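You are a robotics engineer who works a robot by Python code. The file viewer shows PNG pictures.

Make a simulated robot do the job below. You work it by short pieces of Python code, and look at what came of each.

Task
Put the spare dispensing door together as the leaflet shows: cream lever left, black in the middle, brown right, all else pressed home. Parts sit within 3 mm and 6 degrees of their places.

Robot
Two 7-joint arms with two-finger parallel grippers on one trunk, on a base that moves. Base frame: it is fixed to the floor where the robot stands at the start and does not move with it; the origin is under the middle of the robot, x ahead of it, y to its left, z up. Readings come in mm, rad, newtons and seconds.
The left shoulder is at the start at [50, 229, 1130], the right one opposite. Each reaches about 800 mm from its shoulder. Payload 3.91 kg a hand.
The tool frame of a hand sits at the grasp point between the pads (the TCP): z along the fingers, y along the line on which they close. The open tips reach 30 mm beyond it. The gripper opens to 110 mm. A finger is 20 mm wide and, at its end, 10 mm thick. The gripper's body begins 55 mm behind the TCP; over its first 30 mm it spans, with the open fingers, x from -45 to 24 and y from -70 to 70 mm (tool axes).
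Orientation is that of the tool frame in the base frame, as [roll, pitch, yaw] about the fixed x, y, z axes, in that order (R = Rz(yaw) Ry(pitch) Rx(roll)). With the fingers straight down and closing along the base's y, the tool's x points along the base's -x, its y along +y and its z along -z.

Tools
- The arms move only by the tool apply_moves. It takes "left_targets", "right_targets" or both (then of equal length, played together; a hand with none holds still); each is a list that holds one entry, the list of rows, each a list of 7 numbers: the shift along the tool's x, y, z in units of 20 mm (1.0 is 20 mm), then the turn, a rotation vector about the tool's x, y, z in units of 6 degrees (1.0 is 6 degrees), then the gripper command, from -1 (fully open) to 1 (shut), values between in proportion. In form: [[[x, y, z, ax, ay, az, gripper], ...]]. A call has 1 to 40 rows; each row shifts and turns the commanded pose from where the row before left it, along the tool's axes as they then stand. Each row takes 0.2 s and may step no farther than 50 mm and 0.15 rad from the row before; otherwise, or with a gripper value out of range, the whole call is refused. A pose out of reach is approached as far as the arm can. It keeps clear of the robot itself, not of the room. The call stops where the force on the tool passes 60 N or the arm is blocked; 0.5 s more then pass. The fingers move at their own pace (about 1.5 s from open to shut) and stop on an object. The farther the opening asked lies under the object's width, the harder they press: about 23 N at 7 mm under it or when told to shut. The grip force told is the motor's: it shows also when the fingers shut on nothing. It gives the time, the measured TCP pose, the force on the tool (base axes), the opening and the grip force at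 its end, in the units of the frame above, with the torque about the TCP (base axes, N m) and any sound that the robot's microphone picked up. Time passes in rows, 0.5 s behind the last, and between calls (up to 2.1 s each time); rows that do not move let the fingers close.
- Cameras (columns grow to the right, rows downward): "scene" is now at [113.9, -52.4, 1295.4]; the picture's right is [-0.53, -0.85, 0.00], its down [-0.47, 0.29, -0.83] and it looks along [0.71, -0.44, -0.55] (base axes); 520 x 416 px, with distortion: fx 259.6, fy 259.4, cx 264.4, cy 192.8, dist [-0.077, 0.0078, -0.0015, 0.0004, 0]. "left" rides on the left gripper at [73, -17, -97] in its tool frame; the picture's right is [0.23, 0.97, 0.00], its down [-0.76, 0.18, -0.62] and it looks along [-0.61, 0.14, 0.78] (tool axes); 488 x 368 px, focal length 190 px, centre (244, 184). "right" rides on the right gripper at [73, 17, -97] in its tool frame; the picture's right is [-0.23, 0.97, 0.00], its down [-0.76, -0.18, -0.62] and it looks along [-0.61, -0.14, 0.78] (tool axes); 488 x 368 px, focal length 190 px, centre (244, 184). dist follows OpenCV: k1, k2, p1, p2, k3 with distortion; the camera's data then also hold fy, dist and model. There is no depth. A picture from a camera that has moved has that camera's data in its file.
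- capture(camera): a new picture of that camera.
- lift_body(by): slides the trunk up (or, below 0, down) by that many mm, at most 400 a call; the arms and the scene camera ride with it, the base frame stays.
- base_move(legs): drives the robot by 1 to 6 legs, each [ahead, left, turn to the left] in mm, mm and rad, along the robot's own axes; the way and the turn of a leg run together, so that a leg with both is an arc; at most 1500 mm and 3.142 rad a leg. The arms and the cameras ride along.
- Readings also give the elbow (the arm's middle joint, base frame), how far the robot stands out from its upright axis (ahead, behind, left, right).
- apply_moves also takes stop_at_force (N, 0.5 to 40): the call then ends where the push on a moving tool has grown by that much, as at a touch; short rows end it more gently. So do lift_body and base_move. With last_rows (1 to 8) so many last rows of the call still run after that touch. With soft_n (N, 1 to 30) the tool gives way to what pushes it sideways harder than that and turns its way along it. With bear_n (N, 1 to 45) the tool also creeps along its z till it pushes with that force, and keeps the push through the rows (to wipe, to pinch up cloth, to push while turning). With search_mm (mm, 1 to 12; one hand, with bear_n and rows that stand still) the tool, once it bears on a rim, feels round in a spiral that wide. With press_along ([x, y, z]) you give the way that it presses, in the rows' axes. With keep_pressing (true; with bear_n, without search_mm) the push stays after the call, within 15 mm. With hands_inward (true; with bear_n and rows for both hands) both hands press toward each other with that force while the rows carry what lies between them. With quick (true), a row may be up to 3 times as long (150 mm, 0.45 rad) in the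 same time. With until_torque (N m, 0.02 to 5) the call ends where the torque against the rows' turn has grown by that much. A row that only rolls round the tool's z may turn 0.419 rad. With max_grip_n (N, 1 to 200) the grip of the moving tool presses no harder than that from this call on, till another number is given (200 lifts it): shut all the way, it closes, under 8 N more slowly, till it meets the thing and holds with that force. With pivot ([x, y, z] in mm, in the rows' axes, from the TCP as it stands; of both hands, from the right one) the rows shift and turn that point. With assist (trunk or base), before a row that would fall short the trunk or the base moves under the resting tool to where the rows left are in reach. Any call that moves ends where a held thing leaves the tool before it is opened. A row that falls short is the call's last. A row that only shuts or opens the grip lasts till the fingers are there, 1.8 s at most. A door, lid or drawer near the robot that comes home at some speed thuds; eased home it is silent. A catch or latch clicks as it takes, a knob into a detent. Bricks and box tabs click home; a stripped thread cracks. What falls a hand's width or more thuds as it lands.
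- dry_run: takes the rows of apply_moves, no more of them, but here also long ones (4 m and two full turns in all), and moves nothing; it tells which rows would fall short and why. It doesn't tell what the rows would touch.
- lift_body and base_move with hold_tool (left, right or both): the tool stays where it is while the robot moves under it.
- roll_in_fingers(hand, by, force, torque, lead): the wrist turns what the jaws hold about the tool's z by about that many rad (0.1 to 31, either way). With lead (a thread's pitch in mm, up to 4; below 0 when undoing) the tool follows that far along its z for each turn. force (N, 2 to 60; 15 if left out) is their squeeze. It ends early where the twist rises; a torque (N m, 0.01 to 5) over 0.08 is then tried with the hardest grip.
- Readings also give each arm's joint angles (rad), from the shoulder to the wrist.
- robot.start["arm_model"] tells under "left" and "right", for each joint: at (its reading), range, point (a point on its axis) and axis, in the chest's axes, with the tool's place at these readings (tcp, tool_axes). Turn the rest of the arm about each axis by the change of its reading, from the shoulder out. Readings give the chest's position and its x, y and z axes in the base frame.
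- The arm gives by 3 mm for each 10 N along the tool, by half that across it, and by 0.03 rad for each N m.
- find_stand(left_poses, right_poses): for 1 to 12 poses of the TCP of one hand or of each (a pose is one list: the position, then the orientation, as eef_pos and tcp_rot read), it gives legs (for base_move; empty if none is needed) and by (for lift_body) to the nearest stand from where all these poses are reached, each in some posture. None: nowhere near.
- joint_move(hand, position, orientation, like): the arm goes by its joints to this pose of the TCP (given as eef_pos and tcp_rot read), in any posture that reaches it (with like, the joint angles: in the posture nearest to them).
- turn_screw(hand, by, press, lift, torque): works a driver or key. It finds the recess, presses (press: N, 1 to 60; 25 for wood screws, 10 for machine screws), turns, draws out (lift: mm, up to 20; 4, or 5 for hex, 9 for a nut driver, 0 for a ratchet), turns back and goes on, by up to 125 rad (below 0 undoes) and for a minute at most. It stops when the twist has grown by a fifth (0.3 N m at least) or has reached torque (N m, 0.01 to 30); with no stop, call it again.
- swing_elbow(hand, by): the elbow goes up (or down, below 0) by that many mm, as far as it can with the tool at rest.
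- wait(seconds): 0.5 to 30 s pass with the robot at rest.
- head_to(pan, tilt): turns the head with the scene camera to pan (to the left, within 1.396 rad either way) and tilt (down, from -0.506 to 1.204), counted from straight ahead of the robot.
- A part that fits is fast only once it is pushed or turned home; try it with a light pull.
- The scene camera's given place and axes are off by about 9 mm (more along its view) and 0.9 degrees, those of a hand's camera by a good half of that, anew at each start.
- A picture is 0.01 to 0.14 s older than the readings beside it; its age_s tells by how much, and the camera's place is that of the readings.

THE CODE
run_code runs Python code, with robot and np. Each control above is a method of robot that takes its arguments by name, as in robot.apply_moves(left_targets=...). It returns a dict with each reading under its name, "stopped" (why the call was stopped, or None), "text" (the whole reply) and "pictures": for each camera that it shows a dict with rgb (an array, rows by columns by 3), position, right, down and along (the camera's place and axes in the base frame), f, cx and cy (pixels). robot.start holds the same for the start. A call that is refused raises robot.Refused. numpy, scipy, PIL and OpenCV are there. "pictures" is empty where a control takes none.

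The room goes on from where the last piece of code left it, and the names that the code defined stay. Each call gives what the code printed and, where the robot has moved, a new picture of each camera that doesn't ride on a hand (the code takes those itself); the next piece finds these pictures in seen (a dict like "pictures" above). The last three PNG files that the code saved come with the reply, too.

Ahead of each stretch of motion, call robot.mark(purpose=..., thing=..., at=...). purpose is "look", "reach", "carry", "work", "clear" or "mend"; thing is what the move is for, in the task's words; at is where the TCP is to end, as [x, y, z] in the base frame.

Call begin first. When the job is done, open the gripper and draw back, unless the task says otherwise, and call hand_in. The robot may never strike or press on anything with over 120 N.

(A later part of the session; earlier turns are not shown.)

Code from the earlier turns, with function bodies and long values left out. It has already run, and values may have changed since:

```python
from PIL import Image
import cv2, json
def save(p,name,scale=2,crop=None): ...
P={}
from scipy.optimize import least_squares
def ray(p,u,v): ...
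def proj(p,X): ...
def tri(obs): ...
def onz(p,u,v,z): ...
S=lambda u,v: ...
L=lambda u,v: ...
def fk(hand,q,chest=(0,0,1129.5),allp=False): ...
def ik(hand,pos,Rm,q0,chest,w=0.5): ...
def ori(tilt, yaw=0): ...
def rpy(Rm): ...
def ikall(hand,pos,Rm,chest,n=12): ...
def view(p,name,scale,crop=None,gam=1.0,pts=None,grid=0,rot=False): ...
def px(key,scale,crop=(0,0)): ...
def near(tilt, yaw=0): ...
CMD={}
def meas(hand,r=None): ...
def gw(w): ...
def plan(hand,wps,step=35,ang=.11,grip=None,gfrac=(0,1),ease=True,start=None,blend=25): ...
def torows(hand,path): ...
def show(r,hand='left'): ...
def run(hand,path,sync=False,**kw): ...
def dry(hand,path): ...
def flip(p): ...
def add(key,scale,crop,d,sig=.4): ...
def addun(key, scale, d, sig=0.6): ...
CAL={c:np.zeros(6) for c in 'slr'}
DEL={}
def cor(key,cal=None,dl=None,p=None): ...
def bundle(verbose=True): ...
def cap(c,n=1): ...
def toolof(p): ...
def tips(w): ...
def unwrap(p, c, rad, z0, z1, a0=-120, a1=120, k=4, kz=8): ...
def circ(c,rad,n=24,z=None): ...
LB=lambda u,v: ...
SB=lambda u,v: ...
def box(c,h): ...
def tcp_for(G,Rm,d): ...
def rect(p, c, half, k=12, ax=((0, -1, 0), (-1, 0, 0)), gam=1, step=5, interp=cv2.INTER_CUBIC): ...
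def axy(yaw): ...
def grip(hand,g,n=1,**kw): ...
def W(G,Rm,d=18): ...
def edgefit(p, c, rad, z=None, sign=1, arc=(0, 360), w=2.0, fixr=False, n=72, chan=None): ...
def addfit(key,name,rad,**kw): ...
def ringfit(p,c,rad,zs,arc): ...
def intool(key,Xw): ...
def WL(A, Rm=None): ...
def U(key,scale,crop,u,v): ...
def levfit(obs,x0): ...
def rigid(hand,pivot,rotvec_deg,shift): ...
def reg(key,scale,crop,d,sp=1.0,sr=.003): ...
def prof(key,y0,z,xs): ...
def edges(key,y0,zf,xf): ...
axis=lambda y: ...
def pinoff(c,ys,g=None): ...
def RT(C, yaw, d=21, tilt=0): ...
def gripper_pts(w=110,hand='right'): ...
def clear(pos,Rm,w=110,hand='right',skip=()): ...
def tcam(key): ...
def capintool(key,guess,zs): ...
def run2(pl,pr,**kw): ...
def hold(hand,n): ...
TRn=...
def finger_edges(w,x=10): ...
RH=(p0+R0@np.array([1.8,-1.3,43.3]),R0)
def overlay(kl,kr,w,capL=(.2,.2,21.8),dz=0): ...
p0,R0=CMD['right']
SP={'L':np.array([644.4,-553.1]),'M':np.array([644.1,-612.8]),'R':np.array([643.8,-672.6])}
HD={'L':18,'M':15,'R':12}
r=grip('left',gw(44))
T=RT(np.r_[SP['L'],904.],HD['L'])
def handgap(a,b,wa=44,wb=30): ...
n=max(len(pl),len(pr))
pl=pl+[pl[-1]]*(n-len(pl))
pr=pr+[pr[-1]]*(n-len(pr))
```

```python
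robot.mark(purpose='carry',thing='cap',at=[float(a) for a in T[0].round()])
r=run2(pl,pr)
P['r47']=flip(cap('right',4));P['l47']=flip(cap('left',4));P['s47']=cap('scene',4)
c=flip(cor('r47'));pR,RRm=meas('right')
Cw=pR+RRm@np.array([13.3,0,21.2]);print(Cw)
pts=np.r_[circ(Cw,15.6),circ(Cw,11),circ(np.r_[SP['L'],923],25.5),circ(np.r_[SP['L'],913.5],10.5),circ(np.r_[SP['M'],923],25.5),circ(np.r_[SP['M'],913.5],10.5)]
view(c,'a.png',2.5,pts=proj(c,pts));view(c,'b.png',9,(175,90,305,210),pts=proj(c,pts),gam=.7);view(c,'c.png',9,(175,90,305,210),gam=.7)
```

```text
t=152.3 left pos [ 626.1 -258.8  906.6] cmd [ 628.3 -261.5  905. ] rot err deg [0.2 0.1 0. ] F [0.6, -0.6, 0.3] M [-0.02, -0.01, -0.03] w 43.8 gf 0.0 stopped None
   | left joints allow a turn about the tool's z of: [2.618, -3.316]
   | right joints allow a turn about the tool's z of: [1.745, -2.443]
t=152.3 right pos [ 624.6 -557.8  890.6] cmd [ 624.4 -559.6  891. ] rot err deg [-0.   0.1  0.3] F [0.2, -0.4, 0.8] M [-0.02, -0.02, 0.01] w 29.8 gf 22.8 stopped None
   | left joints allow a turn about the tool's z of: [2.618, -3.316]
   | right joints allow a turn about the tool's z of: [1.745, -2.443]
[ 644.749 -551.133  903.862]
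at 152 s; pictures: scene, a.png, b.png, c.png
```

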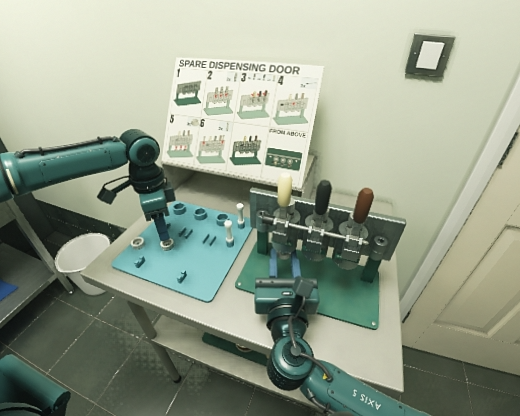

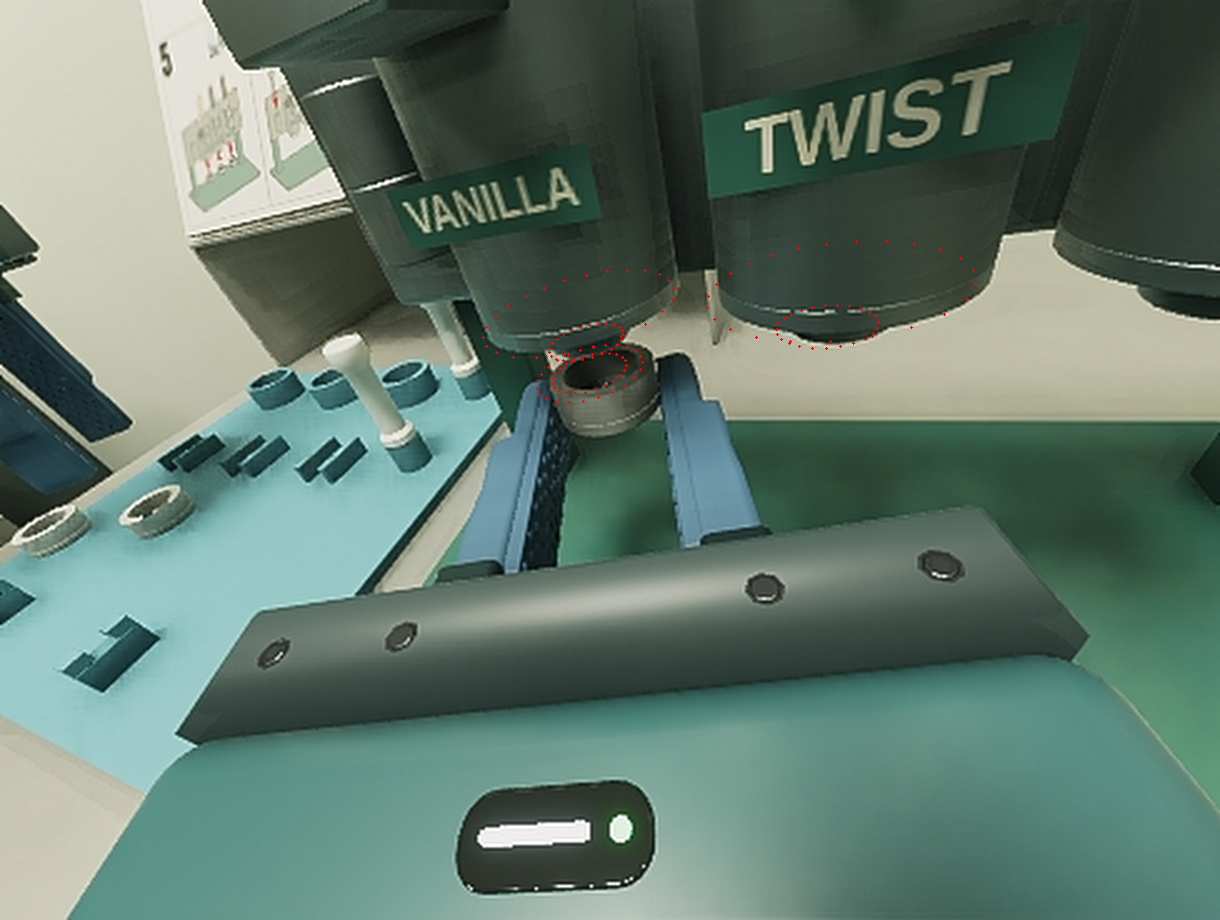

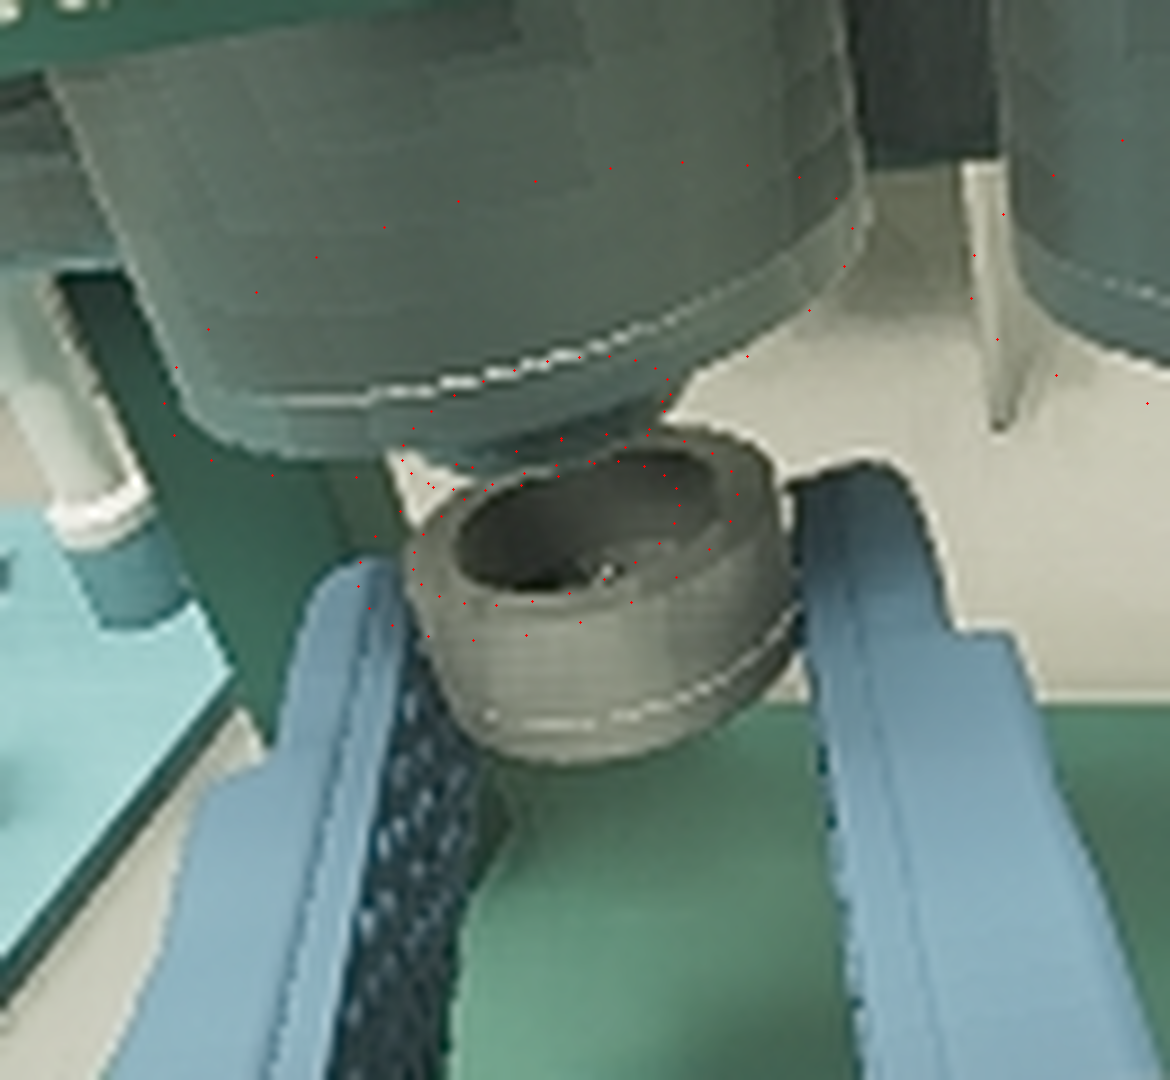

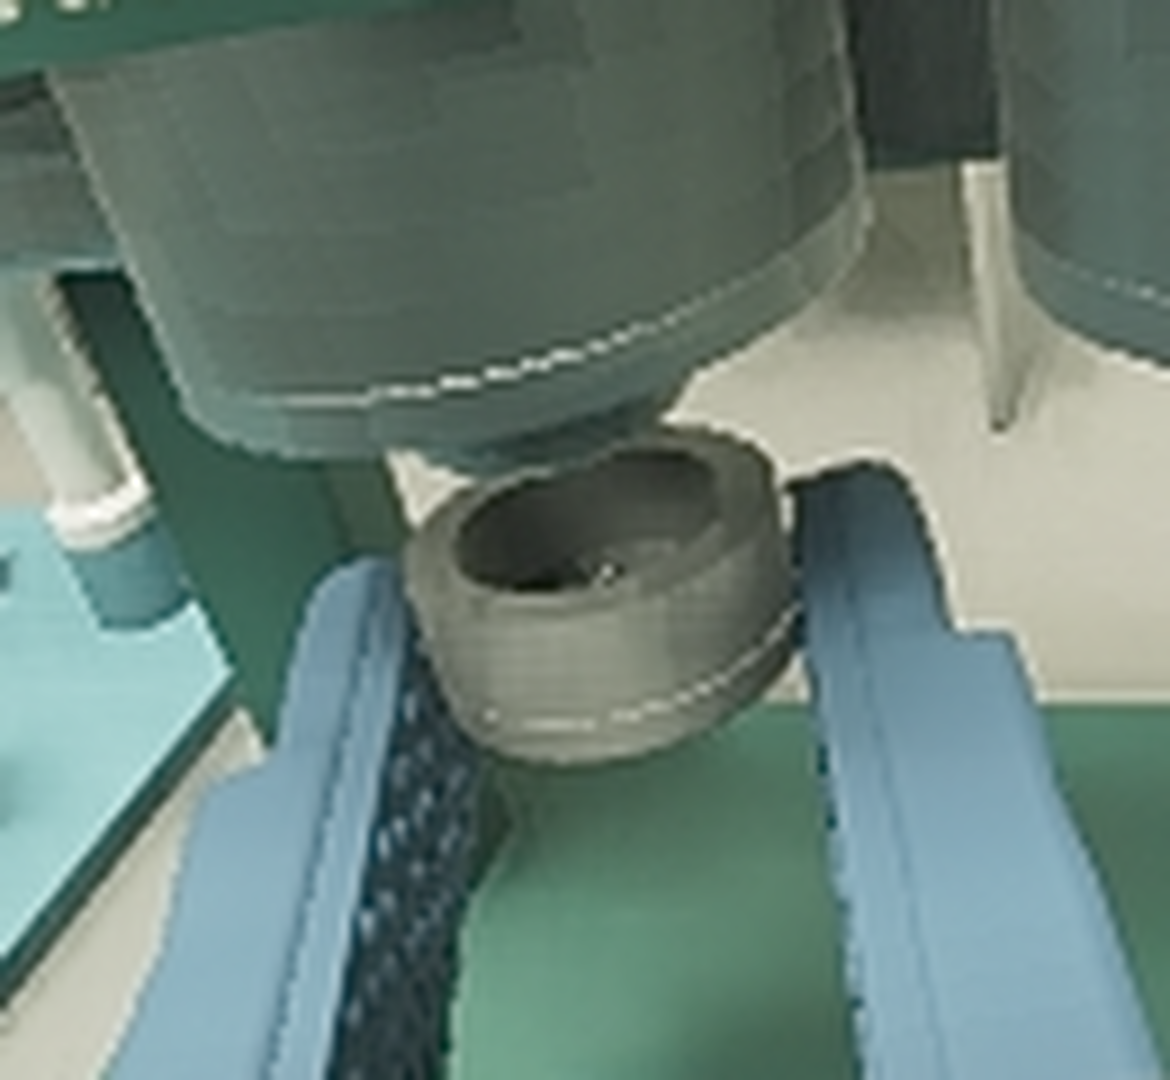

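```python
def snapedges(c,pts,nrm,sign,w=2.2,thr=4,chan=None):
    # pts: 3D points, nrm: 3D points a little outside; returns sub-pixel edge points along the picture normal
    g=(c['rgb'].astype(np.float32).mean(2) if chan is None else chan)
    uv=proj(c,pts);t=np.gradient(uv,axis=0);n=np.stack([-t[:,1],t[:,0]],1);n/=np.linalg.norm(n,axis=1)[:,None]
    n*=np.sign(((proj(c,nrm)-uv)*n).sum(1))[:,None]
    s=np.arange(-w-1,w+1.01,.1);q=(uv[:,None]+s[None,:,None]*n[:,None]).astype(np.float32)
    v=cv2.remap((g/255)**1.0*255,q[...,0],q[...,1],cv2.INTER_CUBIC);d=np.gradient(v,axis=1)*10
    d=np.abs(d) if sign==0 else sign*d
    d[:,np.abs(s)>w]=0;k=d.argmax(1);pk=d.max(1);wt=np.clip(d,0,None)**2*(np.abs(s[None]-s[k][:,None])<1.0)
    off=(wt*s).sum(1)/(wt.sum(1)+1e-9);ok=(pk>thr)&(np.abs(s[k])<w-.15)&(uv[:,0]>3)&(uv[:,0]<484)&(uv[:,1]>3)&(uv[:,1]<364)
    return uv+off[:,None]*n,n,ok
def arc(cn,rad,z,a): return np.stack([cn[0]+rad*np.cos(a),cn[1]+rad*np.sin(a),np.full(len(a),z)],1)
DO=np.array([644.1,-612.85]);dv=np.array([np.sin(np.radians(.3)),np.cos(np.radians(.3))]);AX={'L':DO+60*dv,'M':DO,'R':DO-60*dv}
def doorfit(keys,G0=(25.7,10.5,913.5),fixG=False,skipsp=(),sp=1.2,sr=.008,it=3):
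    x=np.r_[G0,np.concatenate([DEL.get(k,np.zeros(6)) for k in keys])]
    for _ in range(it):
        obs=[]
        for i,k in enumerate(keys):
            c=flip(cor(k,None,x[3+6*i:9+6*i]))
            for nme,cn in AX.items():
                a0=np.arctan2(*(c['position'][:2]-cn)[::-1])
                a=a0+np.radians(np.linspace(-80,80,41));e,n,ok=snapedges(c,arc(cn,x[0],923,a),arc(cn,x[0]+.5,922.5,a),1,thr=14)
                lat=np.abs(np.sin(a-a0))*x[0];ok&=lat>x[1]+.5
                obs+=[(i,nme,'b',a[ok],e[ok],n[ok])]
                if (k,nme) in skipsp: continue
                a=a0+np.radians(np.linspace(-70,70,21));e,n,ok=snapedges(c,arc(cn,x[1],x[2],a),arc(cn,x[1]+.5,x[2]-.5,a),1,thr=14)
                obs+=[(i,nme,'s',a[ok],e[ok],n[ok])]
        obs=[o for o in obs if len(o[3])]
        def f(x):
            cs=[flip(cor(k,None,x[3+6*i:9+6*i],{**P[k],'rgb':P[k]['rgb']})) for i,k in enumerate(keys)];out=[]
            for i,nme,t,a,e,n in obs:
                pts=arc(AX[nme],x[0],923,a) if t=='b' else arc(AX[nme],x[1],x[2],a)
                out.append(((proj(cs[i],pts)-e)*n).sum(1)/.3)
            return np.r_[np.concatenate(out),x[3:]/np.tile(np.r_[[sp]*3,[sr]*3],len(keys)),(x[:3]-G0)/(.01 if fixG else 2)]
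        s=least_squares(f,x,loss='soft_l1',x_scale='jac');x=s.x
    m=sum(len(o[3]) for o in obs);print('G',x[:3].round(2),'n',m,'rms px',(np.median(np.abs(s.fun[:m]))*.3).round(2))
    for i,k in enumerate(keys):
        DEL[k]=x[3+6*i:9+6*i];print(k,DEL[k][:3].round(2),np.degrees(DEL[k][3:]).round(2))
    return x[:3],obs
Gd,obs=doorfit(['r42','r43','r47'],skipsp=[('r47','L')])
c=flip(cor('r47'));E=np.concatenate([o[4] for o in obs if o[0]==2])
view(c,'a.png',4,(180,70,488,200),pts=E)
pts=np.concatenate([np.r_[circ(np.r_[AX[n],923],Gd[0],48),circ(np.r_[AX[n],Gd[2]],Gd[1])] for n in AX])
view(c,'b.png',4,(180,70,488,200),pts=proj(c,pts))
c=flip(cor('r43'));view(c,'c.png',6,(290,10,488,100),pts=proj(c,pts),gam=.7)
```

```text
G [ 24.72   9.98 913.24] n 310 rms px 0.15
r42 [ 1.13  1.42 -0.39] [-0.11  0.21 -0.21]
r43 [4.54 5.06 0.06] [ 0.46  0.72 -0.99]
r47 [ 1.59  3.64 -2.13] [-0.23 -0.16 -0.61]
at 152 s; pictures: a.png, b.png, c.png
```

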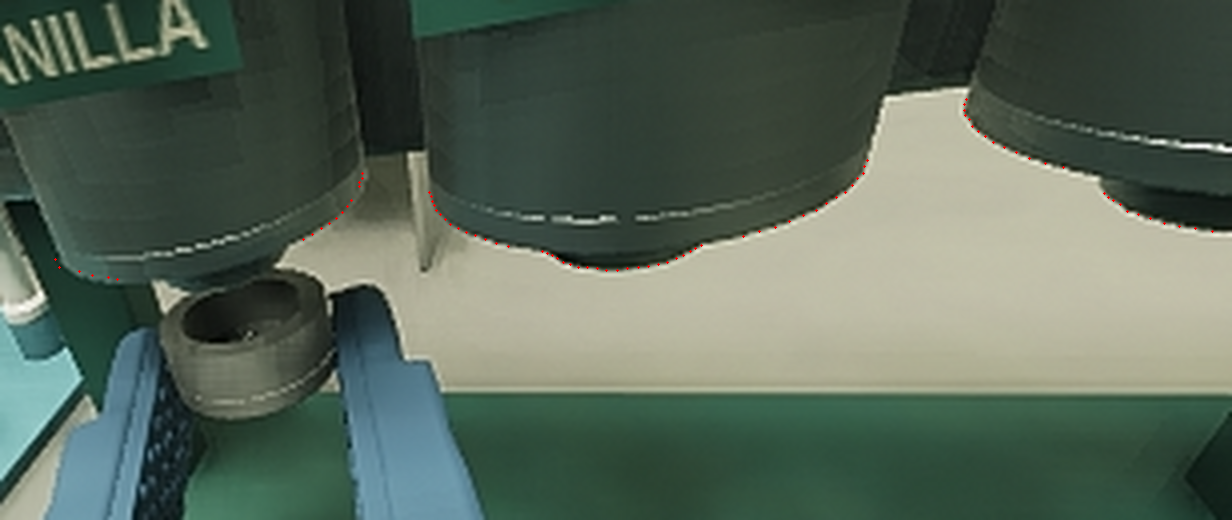

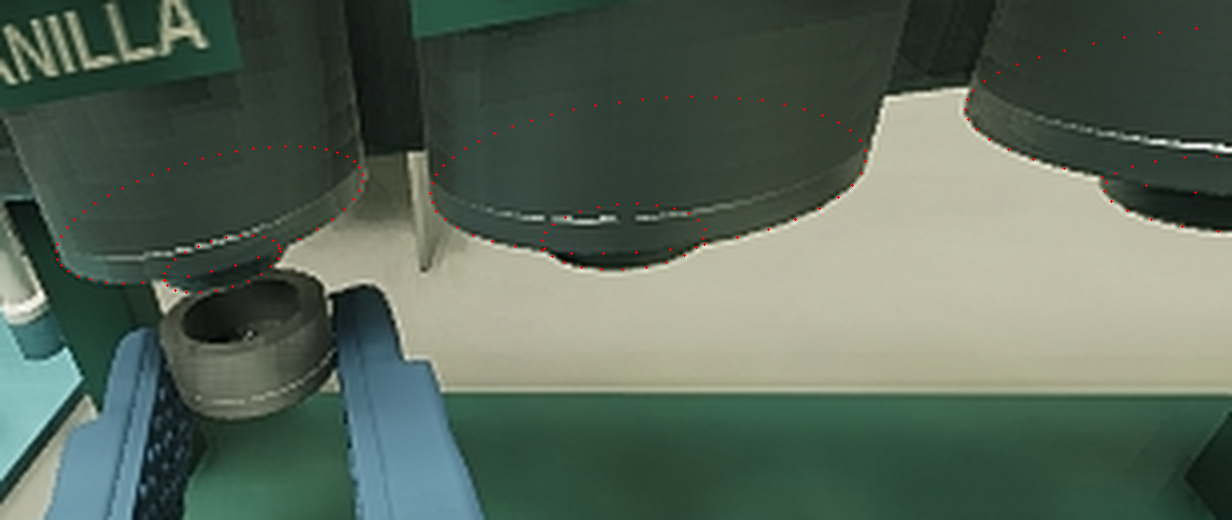

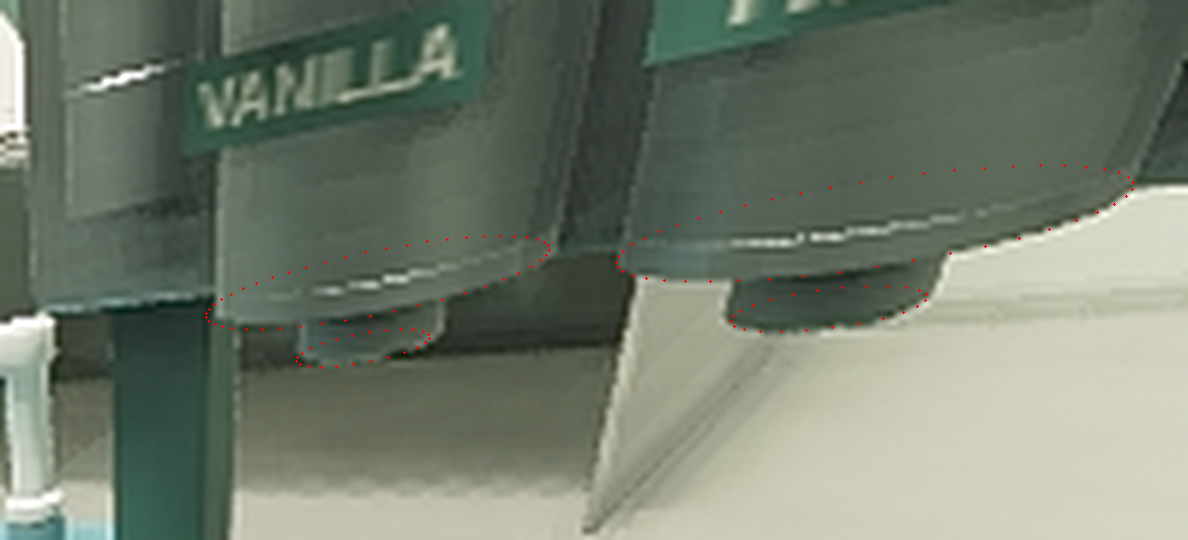

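```python
def capfit(key,C0,Ro=15.5,Ri=11.1,free=False,pri=None):
    c=flip(cor(key));x=np.r_[C0,12.,Ro,Ri]
    for it in range(4):
        a0=np.arctan2(*(c['position'][:2]-x[:2])[::-1]);obs=[]
        a=a0+np.radians(np.linspace(-180,180,72,endpoint=False));e,n,ok=snapedges(c,arc(x,x[5],x[2],a),arc(x,x[5]+.5,x[2],a),1,w=3.5 if it==0 else 1.5,thr=3);obs.append(('i',a[ok],e[ok],n[ok]))
        a=a0+np.radians(np.linspace(-65,65,27));e,n,ok=snapedges(c,arc(x,x[4],x[2]-x[3],a),arc(x,x[4]+.5,x[2]-x[3]-.5,a),0,w=3.5 if it==0 else 1.5,thr=5);obs.append(('b',a[ok],e[ok],n[ok]))
        a=a0+np.radians(np.r_[np.linspace(85,140,12)]);e,n,ok=snapedges(c,arc(x,x[4],x[2],a),arc(x,x[4]+.5,x[2],a),0,w=3.5 if it==0 else 1.5,thr=5);obs.append(('t',a[ok],e[ok],n[ok]))
        a=a0-np.radians(np.r_[np.linspace(85,125,10)]);e,n,ok=snapedges(c,arc(x,x[4],x[2],a),arc(x,x[4]+.5,x[2],a),0,w=3.5 if it==0 else 1.5,thr=5);obs.append(('t',a[ok],e[ok],n[ok]))
        def f(x):
            out=[((proj(c,arc(x,{'i':x[5],'b':x[4],'t':x[4]}[t],x[2]-(x[3] if t=='b' else 0),a))-e)*n).sum(1)/.3 for t,a,e,n in obs if len(a)]
            return np.r_[np.concatenate(out),(x[3]-12)/.5,(x[4]-Ro)/.02,(x[5]-Ri)/.3,(x[:3]-C0)/5]
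        s=least_squares(f,x,loss='soft_l1',x_scale='jac');x=s.x
    return x,np.concatenate([o[2] for o in obs])
for Ro in (15.25,15.5,15.75):
    x,E=capfit('r47',np.array([644.4,-553,903.]),Ro);print(Ro,x.round(2),'spout',AX['L'].round(2))
c=flip(cor('r47'));view(c,'a.png',12,(205,120,290,190),pts=E,gam=.7)
view(P['l43'],'b.png',3,(0,0,488,260),gam=.6,grid=20);view(P['r47'],'c.png',3,(0,0,488,260),gam=.6,grid=20)
```

```text
15.25 [ 647.73 -552.5   902.31   12.61   15.25   10.98] spout [ 644.41 -552.85]
15.5 [ 649.49 -551.66  901.31   12.8    15.5    11.15] spout [ 644.41 -552.85]
15.75 [ 651.16 -550.86  900.36   12.95   15.75   11.31] spout [ 644.41 -552.85]
at 152 s; pictures: a.png, b.png, c.png
```

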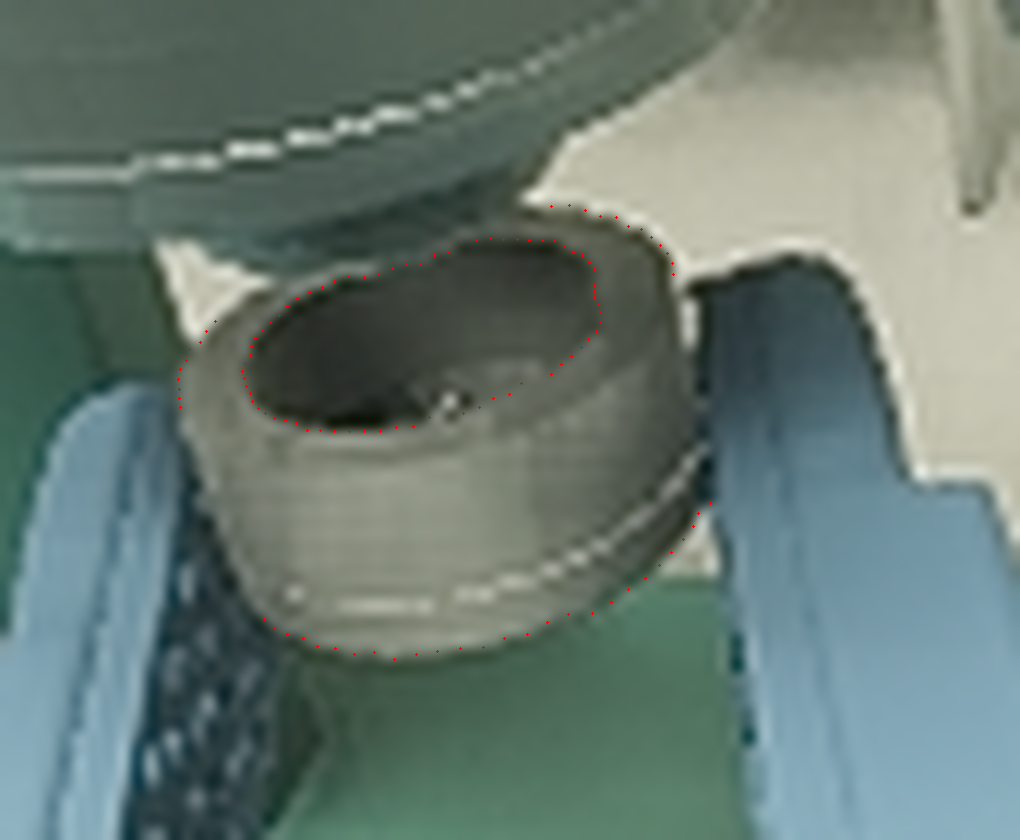

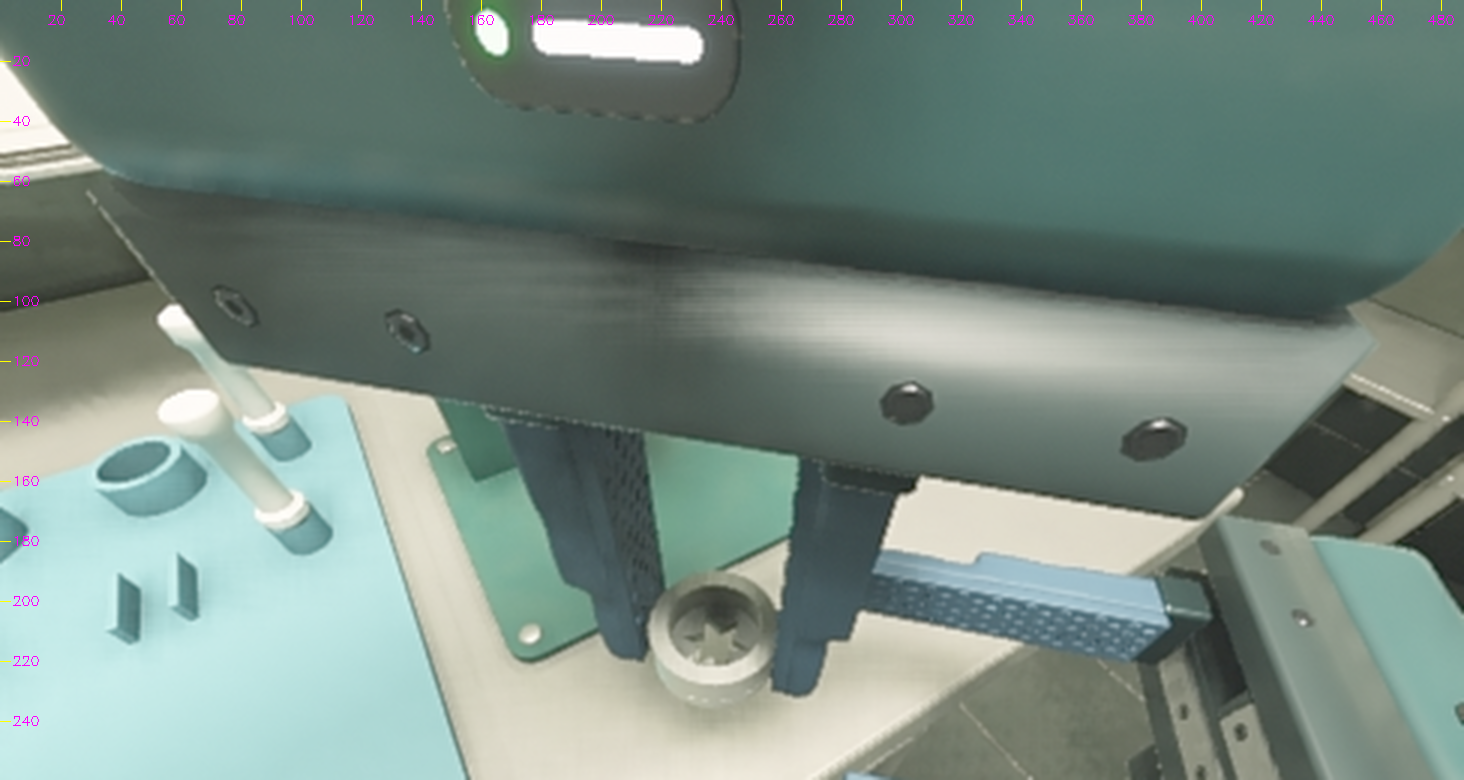

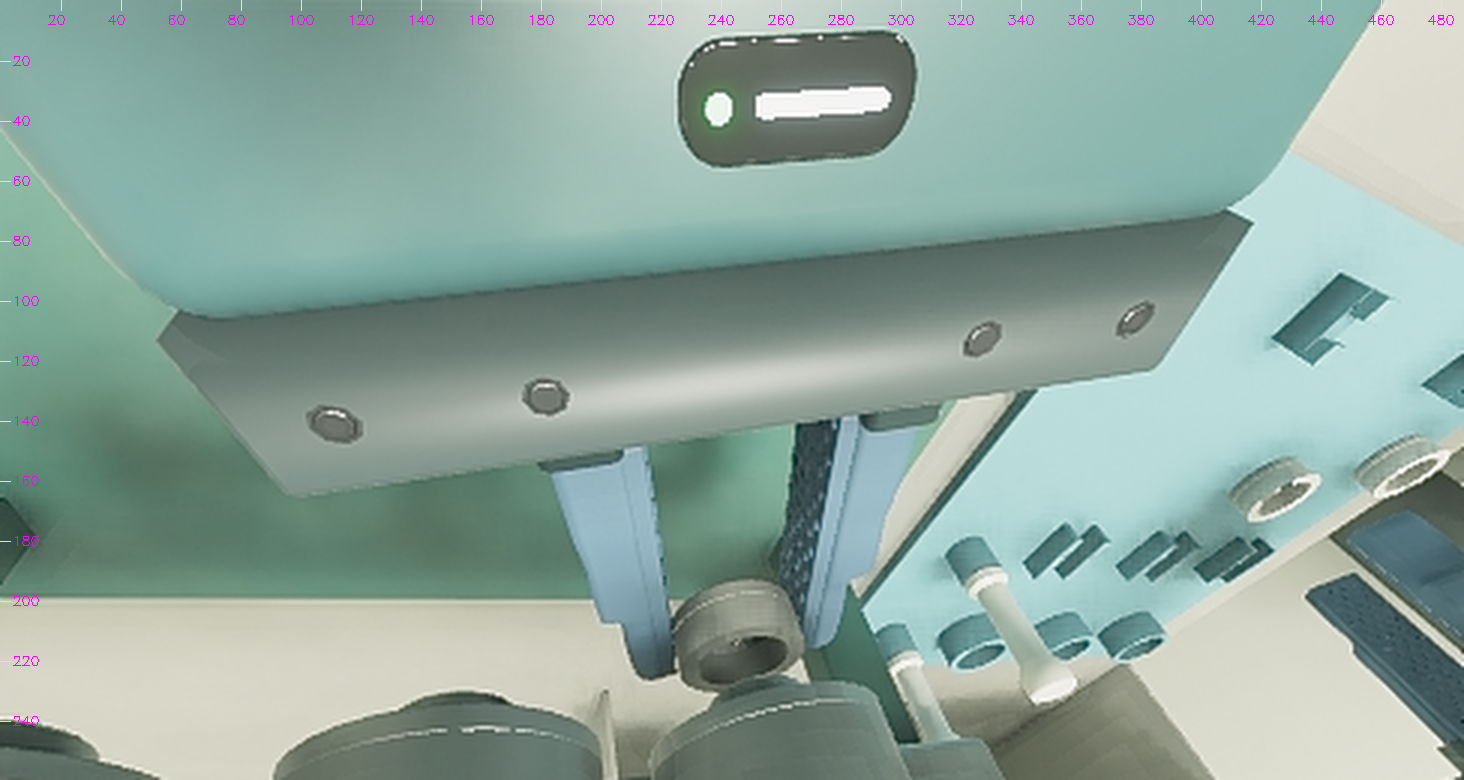

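```python
def z3(u,v,s=3,c=(0,0)): return (c[0]+(u+.5)/s-.5,c[1]+(v+.5)/s-.5)
def unfl(uv): return (487-uv[0],367-uv[1])
# features: name -> (left pic at +y side?, ...) found by symmetry
Lf={'s2':[z3(234,305),z3(1154,439)],'s1':[z3(407,330),z3(906,403)],'ca':[z3(88,191),z3(1375,343)],'cb':[z3(228,360),z3(1203,519)]}
Rf={'s2':[z3(334,424),z3(1135,319)],'s1':[z3(545,397),z3(981,338)],'ca':[z3(157,340),z3(1253,223)],'cb':[z3(291,497),z3(1155,369)]}
cl=tcam('l43')
def mir(c):
    q=dict(c);M=np.diag([1,-1,1.])
    for k in ('position','right','down','along'): q[k]=M@np.array(c[k])
    return q
F3={}
for n,(a,b) in Lf.items():
    Xp,res=tri([(cl,*a),(mir(cl),*b)]);F3[n]=Xp;print(n,Xp.round(2),res)
# finger features: ray of left camera cut with the finger's side x=10
for n,uv in {'tip':z3(538,562,8,(190,160)),'step':z3(745,426,8,(190,160))}.items():
    o,d=ray(cl,*uv);F3[n]=o+d*(10-o[0])/d[0];print(n,F3[n].round(2))
Rp=[];Ru=[]
for n,(a,b) in Rf.items():
    Rp+=[F3[n],F3[n]*[1,-1,1]];Ru+=[a,b]
for n,uv in {'tip':unfl(z3(690,288,12,(205,120))),'step':unfl(z3(985,483,12,(205,120)))}.items():
    Rp.append(F3[n]*[1,-1,1]);Ru.append(uv)
Rp=np.array(Rp);Ru=np.array(Ru)
base={**P['r47'],**TRn}
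def f(x): return np.r_[((proj(cor('r',{'r':x},np.zeros(6),base),Rp)-Ru)/.4).ravel(),x[:3]/5,x[3:]/.01]
s=least_squares(f,CAL['r'],x_scale='jac');print(CAL['r'],s.x.round(4),(s.fun[:-6]*.4).round(1))
CALr2=s.x
```

```text
s2 [ 23.77  45.   -62.95] [0.1, 0.1]
s1 [ 23.74  24.65 -62.93] [0.0, 0.0]
ca [ 23.34  53.7  -72.79] [0.1, 0.1]
cb [ 22.01  54.78 -53.7 ] [0.1, 0.1]
tip [ 10.   -15.85  29.86]
step [ 10.   -28.97   0.73]
[-0.672  1.031 -4.871  0.008 -0.002 -0.005] [ 0.74   1.475 -3.071  0.007 -0.004 -0.004] [ 0.   0.3  0.5 -0.1  0.1 -0.   0.2  0.4  0.6  0.6  0.2 -0.2 -1.  -0.9 -0.7 -0.4 -0.1  0.7 -0.3 -0.6]
at 152 s; pictures: none, as the robot has not moved
```

```python
CAL['r']=CALr2
for k in ('r42','r43','r47'): DEL[k]=np.zeros(6)
def rtool(key):
    # tool pose implied by the corrected picture
    c=cor(key);tc=tcam(key)
    M=np.stack([c['right'],c['down'],c['along']],1);Mt=np.stack([tc['right'],tc['down'],tc['along']],1);Rm=M@Mt.T
    return c['position']-Rm@tc['position'],Rm
print('picture pose before fit',rtool('r47')[0].round(1),'reading',meas('right')[0],'cmd',CMD['right'][0].round(1))
for G0,sr in (((25.3,10.3,913.5),.003),((25.3,10.3,913.5),.008)):
    for k in ('r42','r43','r47'): DEL[k]=np.zeros(6)
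    Gd,obs=doorfit(['r42','r47'],G0=G0,skipsp=[('r47','L')],sr=sr)
    tp,tR=rtool('r47');print('tool by picture',tp.round(1),'spout in tool',(tR.T@(np.r_[AX['L'],Gd[2]]-tp)).round(2))
    for Ro in (14.9,15.25):
        x,E=capfit('r47',np.array([644.4,-553,903.]),Ro);print(Ro,x.round(2),'in tool',(tR.T@(x[:3]-tp)).round(2))
```

```text
picture pose before fit [ 624.9 -560.4  890.3] reading [ 624.6 -557.8  890.6] cmd [ 624.4 -559.6  891. ]
G [ 24.76  10.14 913.34] n 238 rms px 0.14
r42 [ 1.07 -0.42 -0.4 ] [-0.15  0.13 -0.16]
r47 [ 0.46  1.23 -1.64] [-0.16 -0.05 -0.25]
tool by picture [ 625.6 -559.8  888.6] spout in tool [24.78 -0.78 19.99]
14.9 [ 645.03 -553.68  903.72   12.33   14.9    10.72] in tool [15.15  0.18 20.34]
15.25 [ 647.48 -552.49  902.33   12.6    15.25   10.97] in tool [13.77 -0.19 23.04]
G [ 24.77  10.14 913.34] n 237 rms px 0.13
r42 [ 0.65 -0.09 -0.07] [-0.21  0.16 -0.25]
r47 [ 0.43  1.3  -1.83] [-0.2  -0.14 -0.27]
tool by picture [ 625.7 -559.8  888.5] spout in tool [24.82 -0.8  19.92]
14.9 [ 645.14 -553.68  903.66   12.35   14.9    10.74] in tool [15.14  0.18 20.37]
15.25 [ 647.54 -552.52  902.29   12.6    15.25   10.98] in tool [13.78 -0.19 23.  ]
at 152 s; pictures: none, as the robot has not moved
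```

```python
cl=tcam('l46')
e=edgefit(cl,[0,0,21.8],11,sign=1,w=1.5);print(e)
for dz in (3,4.5):
    a=onz(cl,*z3(249,543,8,(190,160)),21.8+dz);b=onz(cl,*z3(568,765,8,(190,160)),21.8+dz);c_=onz(cl,*z3(360,228,8,(190,160)),21.8+dz)
    print(dz,a.round(2),b.round(2),c_.round(2))
view(cl,'a.png',12,(205,175,305,270),gam=.7,grid=10)
```

```text
(array([-0.518,  0.205, 21.8  ]), np.float64(11.099808546093358), np.float64(0.15485843883168052))
3 [16.33  8.08 24.8 ] [ 28.23 -21.31  24.8 ] [-18.02   7.5   24.8 ]
4.5 [15.68  8.42 26.3 ] [ 27.73 -21.34  26.3 ] [-19.1    7.84  26.3 ]
at 152 s; pictures: a.png
```

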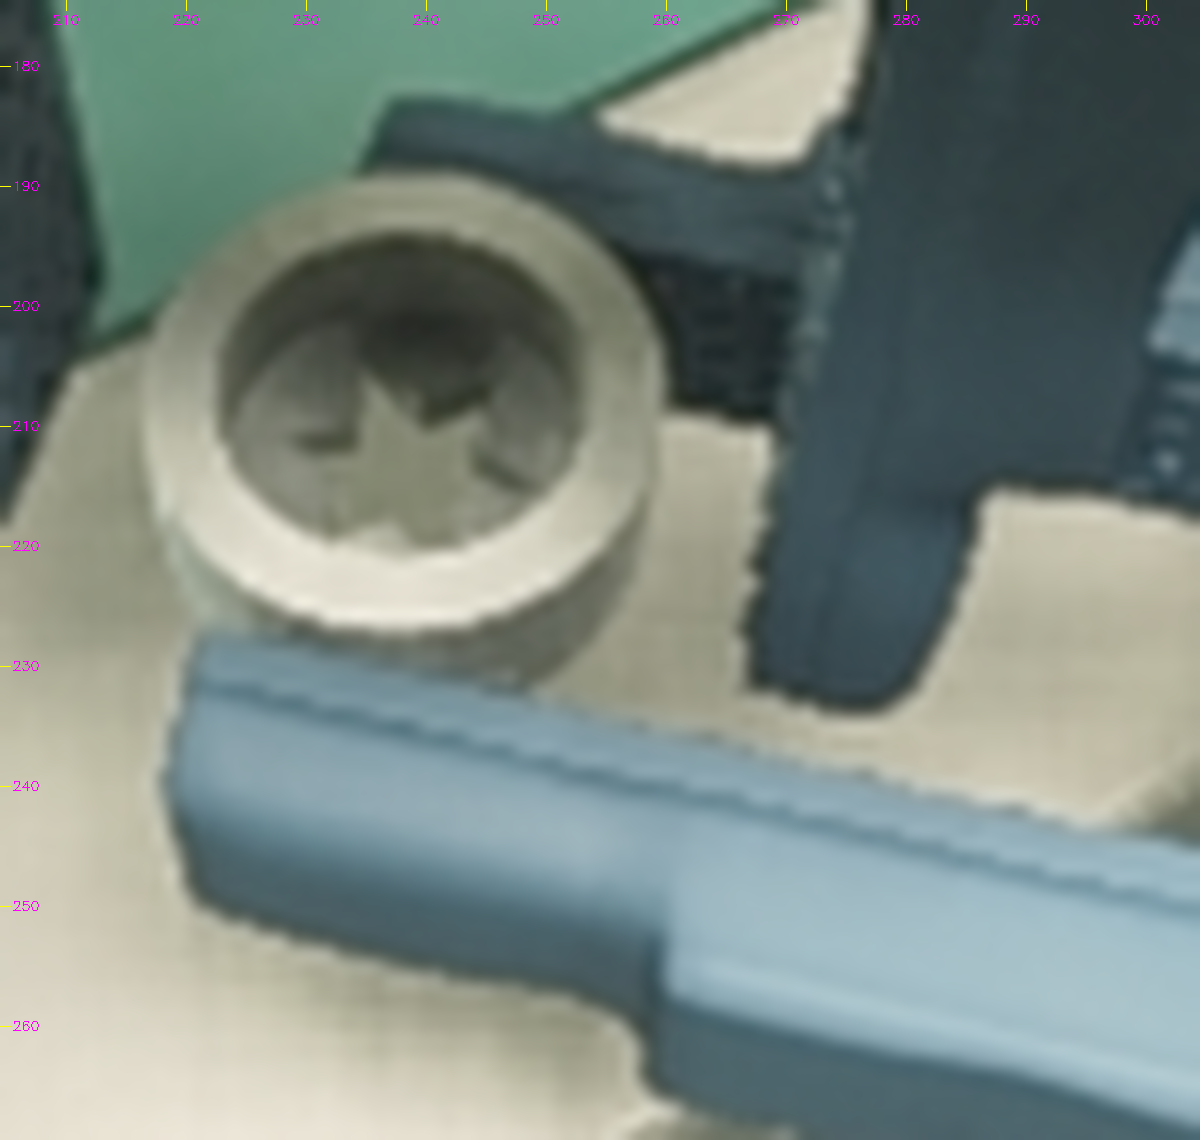

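```python
p0,R0=CMD['right']
a=p0+R0@np.array([7.5,-.7,-1.4])
path=[(p0+R0@np.array([3.5,-.5,-1.0]),R0,1),(a,R0,1)]+[(a+[0,0,1.5*i],R0,1) for i in range(1,11)]
robot.mark(purpose='work',thing='cap',at=[float(v) for v in (a+[0,0,11.5]).round()])
CMDup=a.copy()
r=run('right',path,stop_at_force=10)
P['r48']=flip(cap('right',4));view(flip(cor('r48')),'a.png',9,(175,90,305,210),gam=.7)
```

```text
t=155.0 right pos [ 623.8 -559.3  907. ] cmd [ 622.9 -559.4  913.5] rot err deg [0.  0.3 0. ] F [-0.6, -1.8, -2.8] M [0.01, 0.09, 0.02] w 29.8 gf 22.7 stopped stopped in row 11 (right hand): the force on the tool changed by as much as was asked; the commanded pose now lies on the row's line, as far along as the tool got
   | right joints allow a turn about the tool's z of: [1.571, -2.443]
   | stopped in row 11 (right hand): the force on the tool changed by as much as was asked; the commanded pose now lies on the row's line, as far along as the tool got
at 155 s; pictures: scene, a.png
```

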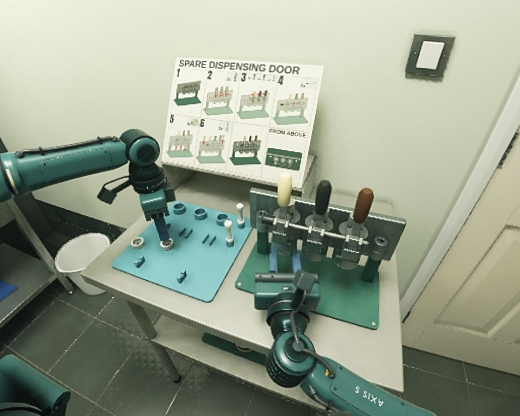

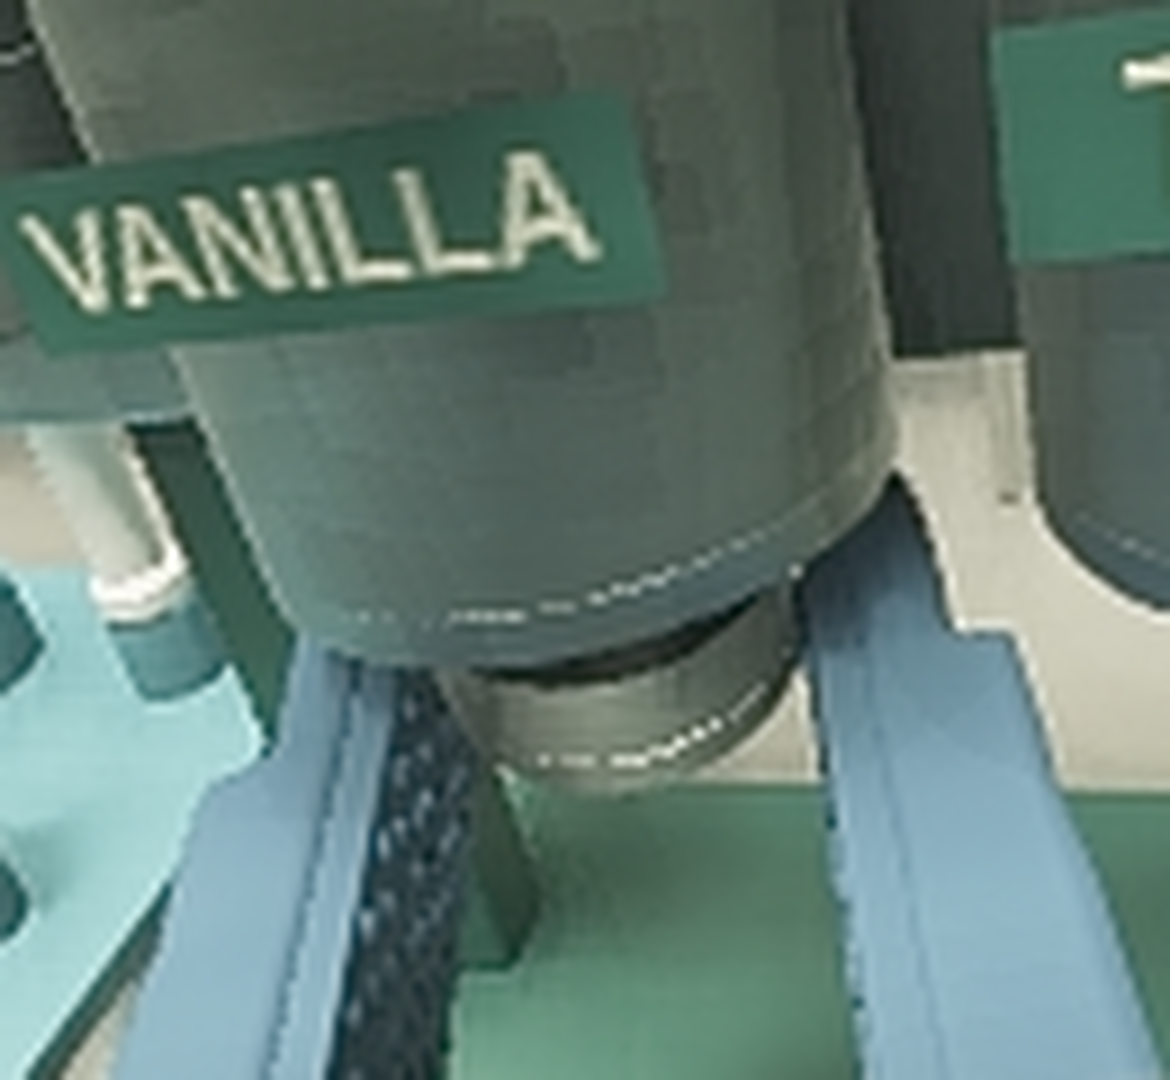

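```python
DEL['r48']=np.zeros(6)
print('picture pose',rtool('r48')[0].round(1),'reading',meas('right')[0])
Gd2,obs=doorfit(['r48'],G0=tuple(Gd),fixG=True,skipsp=[('r48','L')],sr=.004)
tp,tR=rtool('r48');print('tool by picture',tp.round(1),'spout in tool',(tR.T@(np.r_[AX['L'],Gd[2]]-tp)).round(2))
c=flip(tcam('r48'))
def capmodel(piv,th,n=72,Ro=15.2,Ri=11,up=8.2,h=12.4):
    a=np.linspace(0,2*np.pi,n,endpoint=False);out=[]
    for rad,x in ((Ro,up),(Ri,up),(Ro,up-h),(Ro,up-h+2.8)):
        out.append(np.stack([np.full(n,x),rad*np.sin(a),rad*np.cos(a)],1))
    Q=np.concatenate(out);t=np.radians(th)
    Rm=np.array([[np.cos(t),0,np.sin(t)],[0,1,0],[-np.sin(t),0,np.cos(t)]])
    return Q@Rm.T+piv
ims=[]
for key,piv,th in (('r47',(6.15,0,21.9),0),('r48',(6.15,0,21.9),12),('r48',(6.15,0,21.9),17),('r48',(6.15,0,21.9),22)):
    c=flip(tcam(key));ims.append(view(c,None,9,(210,130,280,185),pts=proj(c,capmodel(np.array(piv),th)),gam=.6))
Image.fromarray(np.vstack([np.hstack(ims[:2]),np.hstack(ims[2:])])).save('a.png')
c=flip(cor('r48'));pts=np.concatenate([np.r_[circ(np.r_[AX[n],923],Gd[0],48),circ(np.r_[AX[n],Gd[2]],Gd[1])] for n in AX])
view(c,'b.png',4,(180,70,488,200),pts=proj(c,pts));view(c,'c.png',16,(210,135,285,190),gam=.5)
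```

```text
picture pose [ 623.8 -559.8  906. ] reading [ 623.8 -559.3  907. ]
G [ 24.77  10.14 913.33] n 92 rms px 0.18
r48 [-0.35 -0.45 -0.81] [ 0.14 -0.18  0.22]
tool by picture [ 623.6 -559.7  905.5] spout in tool [ 7.83 -0.02 21.95]
at 155 s; pictures: a.png, b.png, c.png
```

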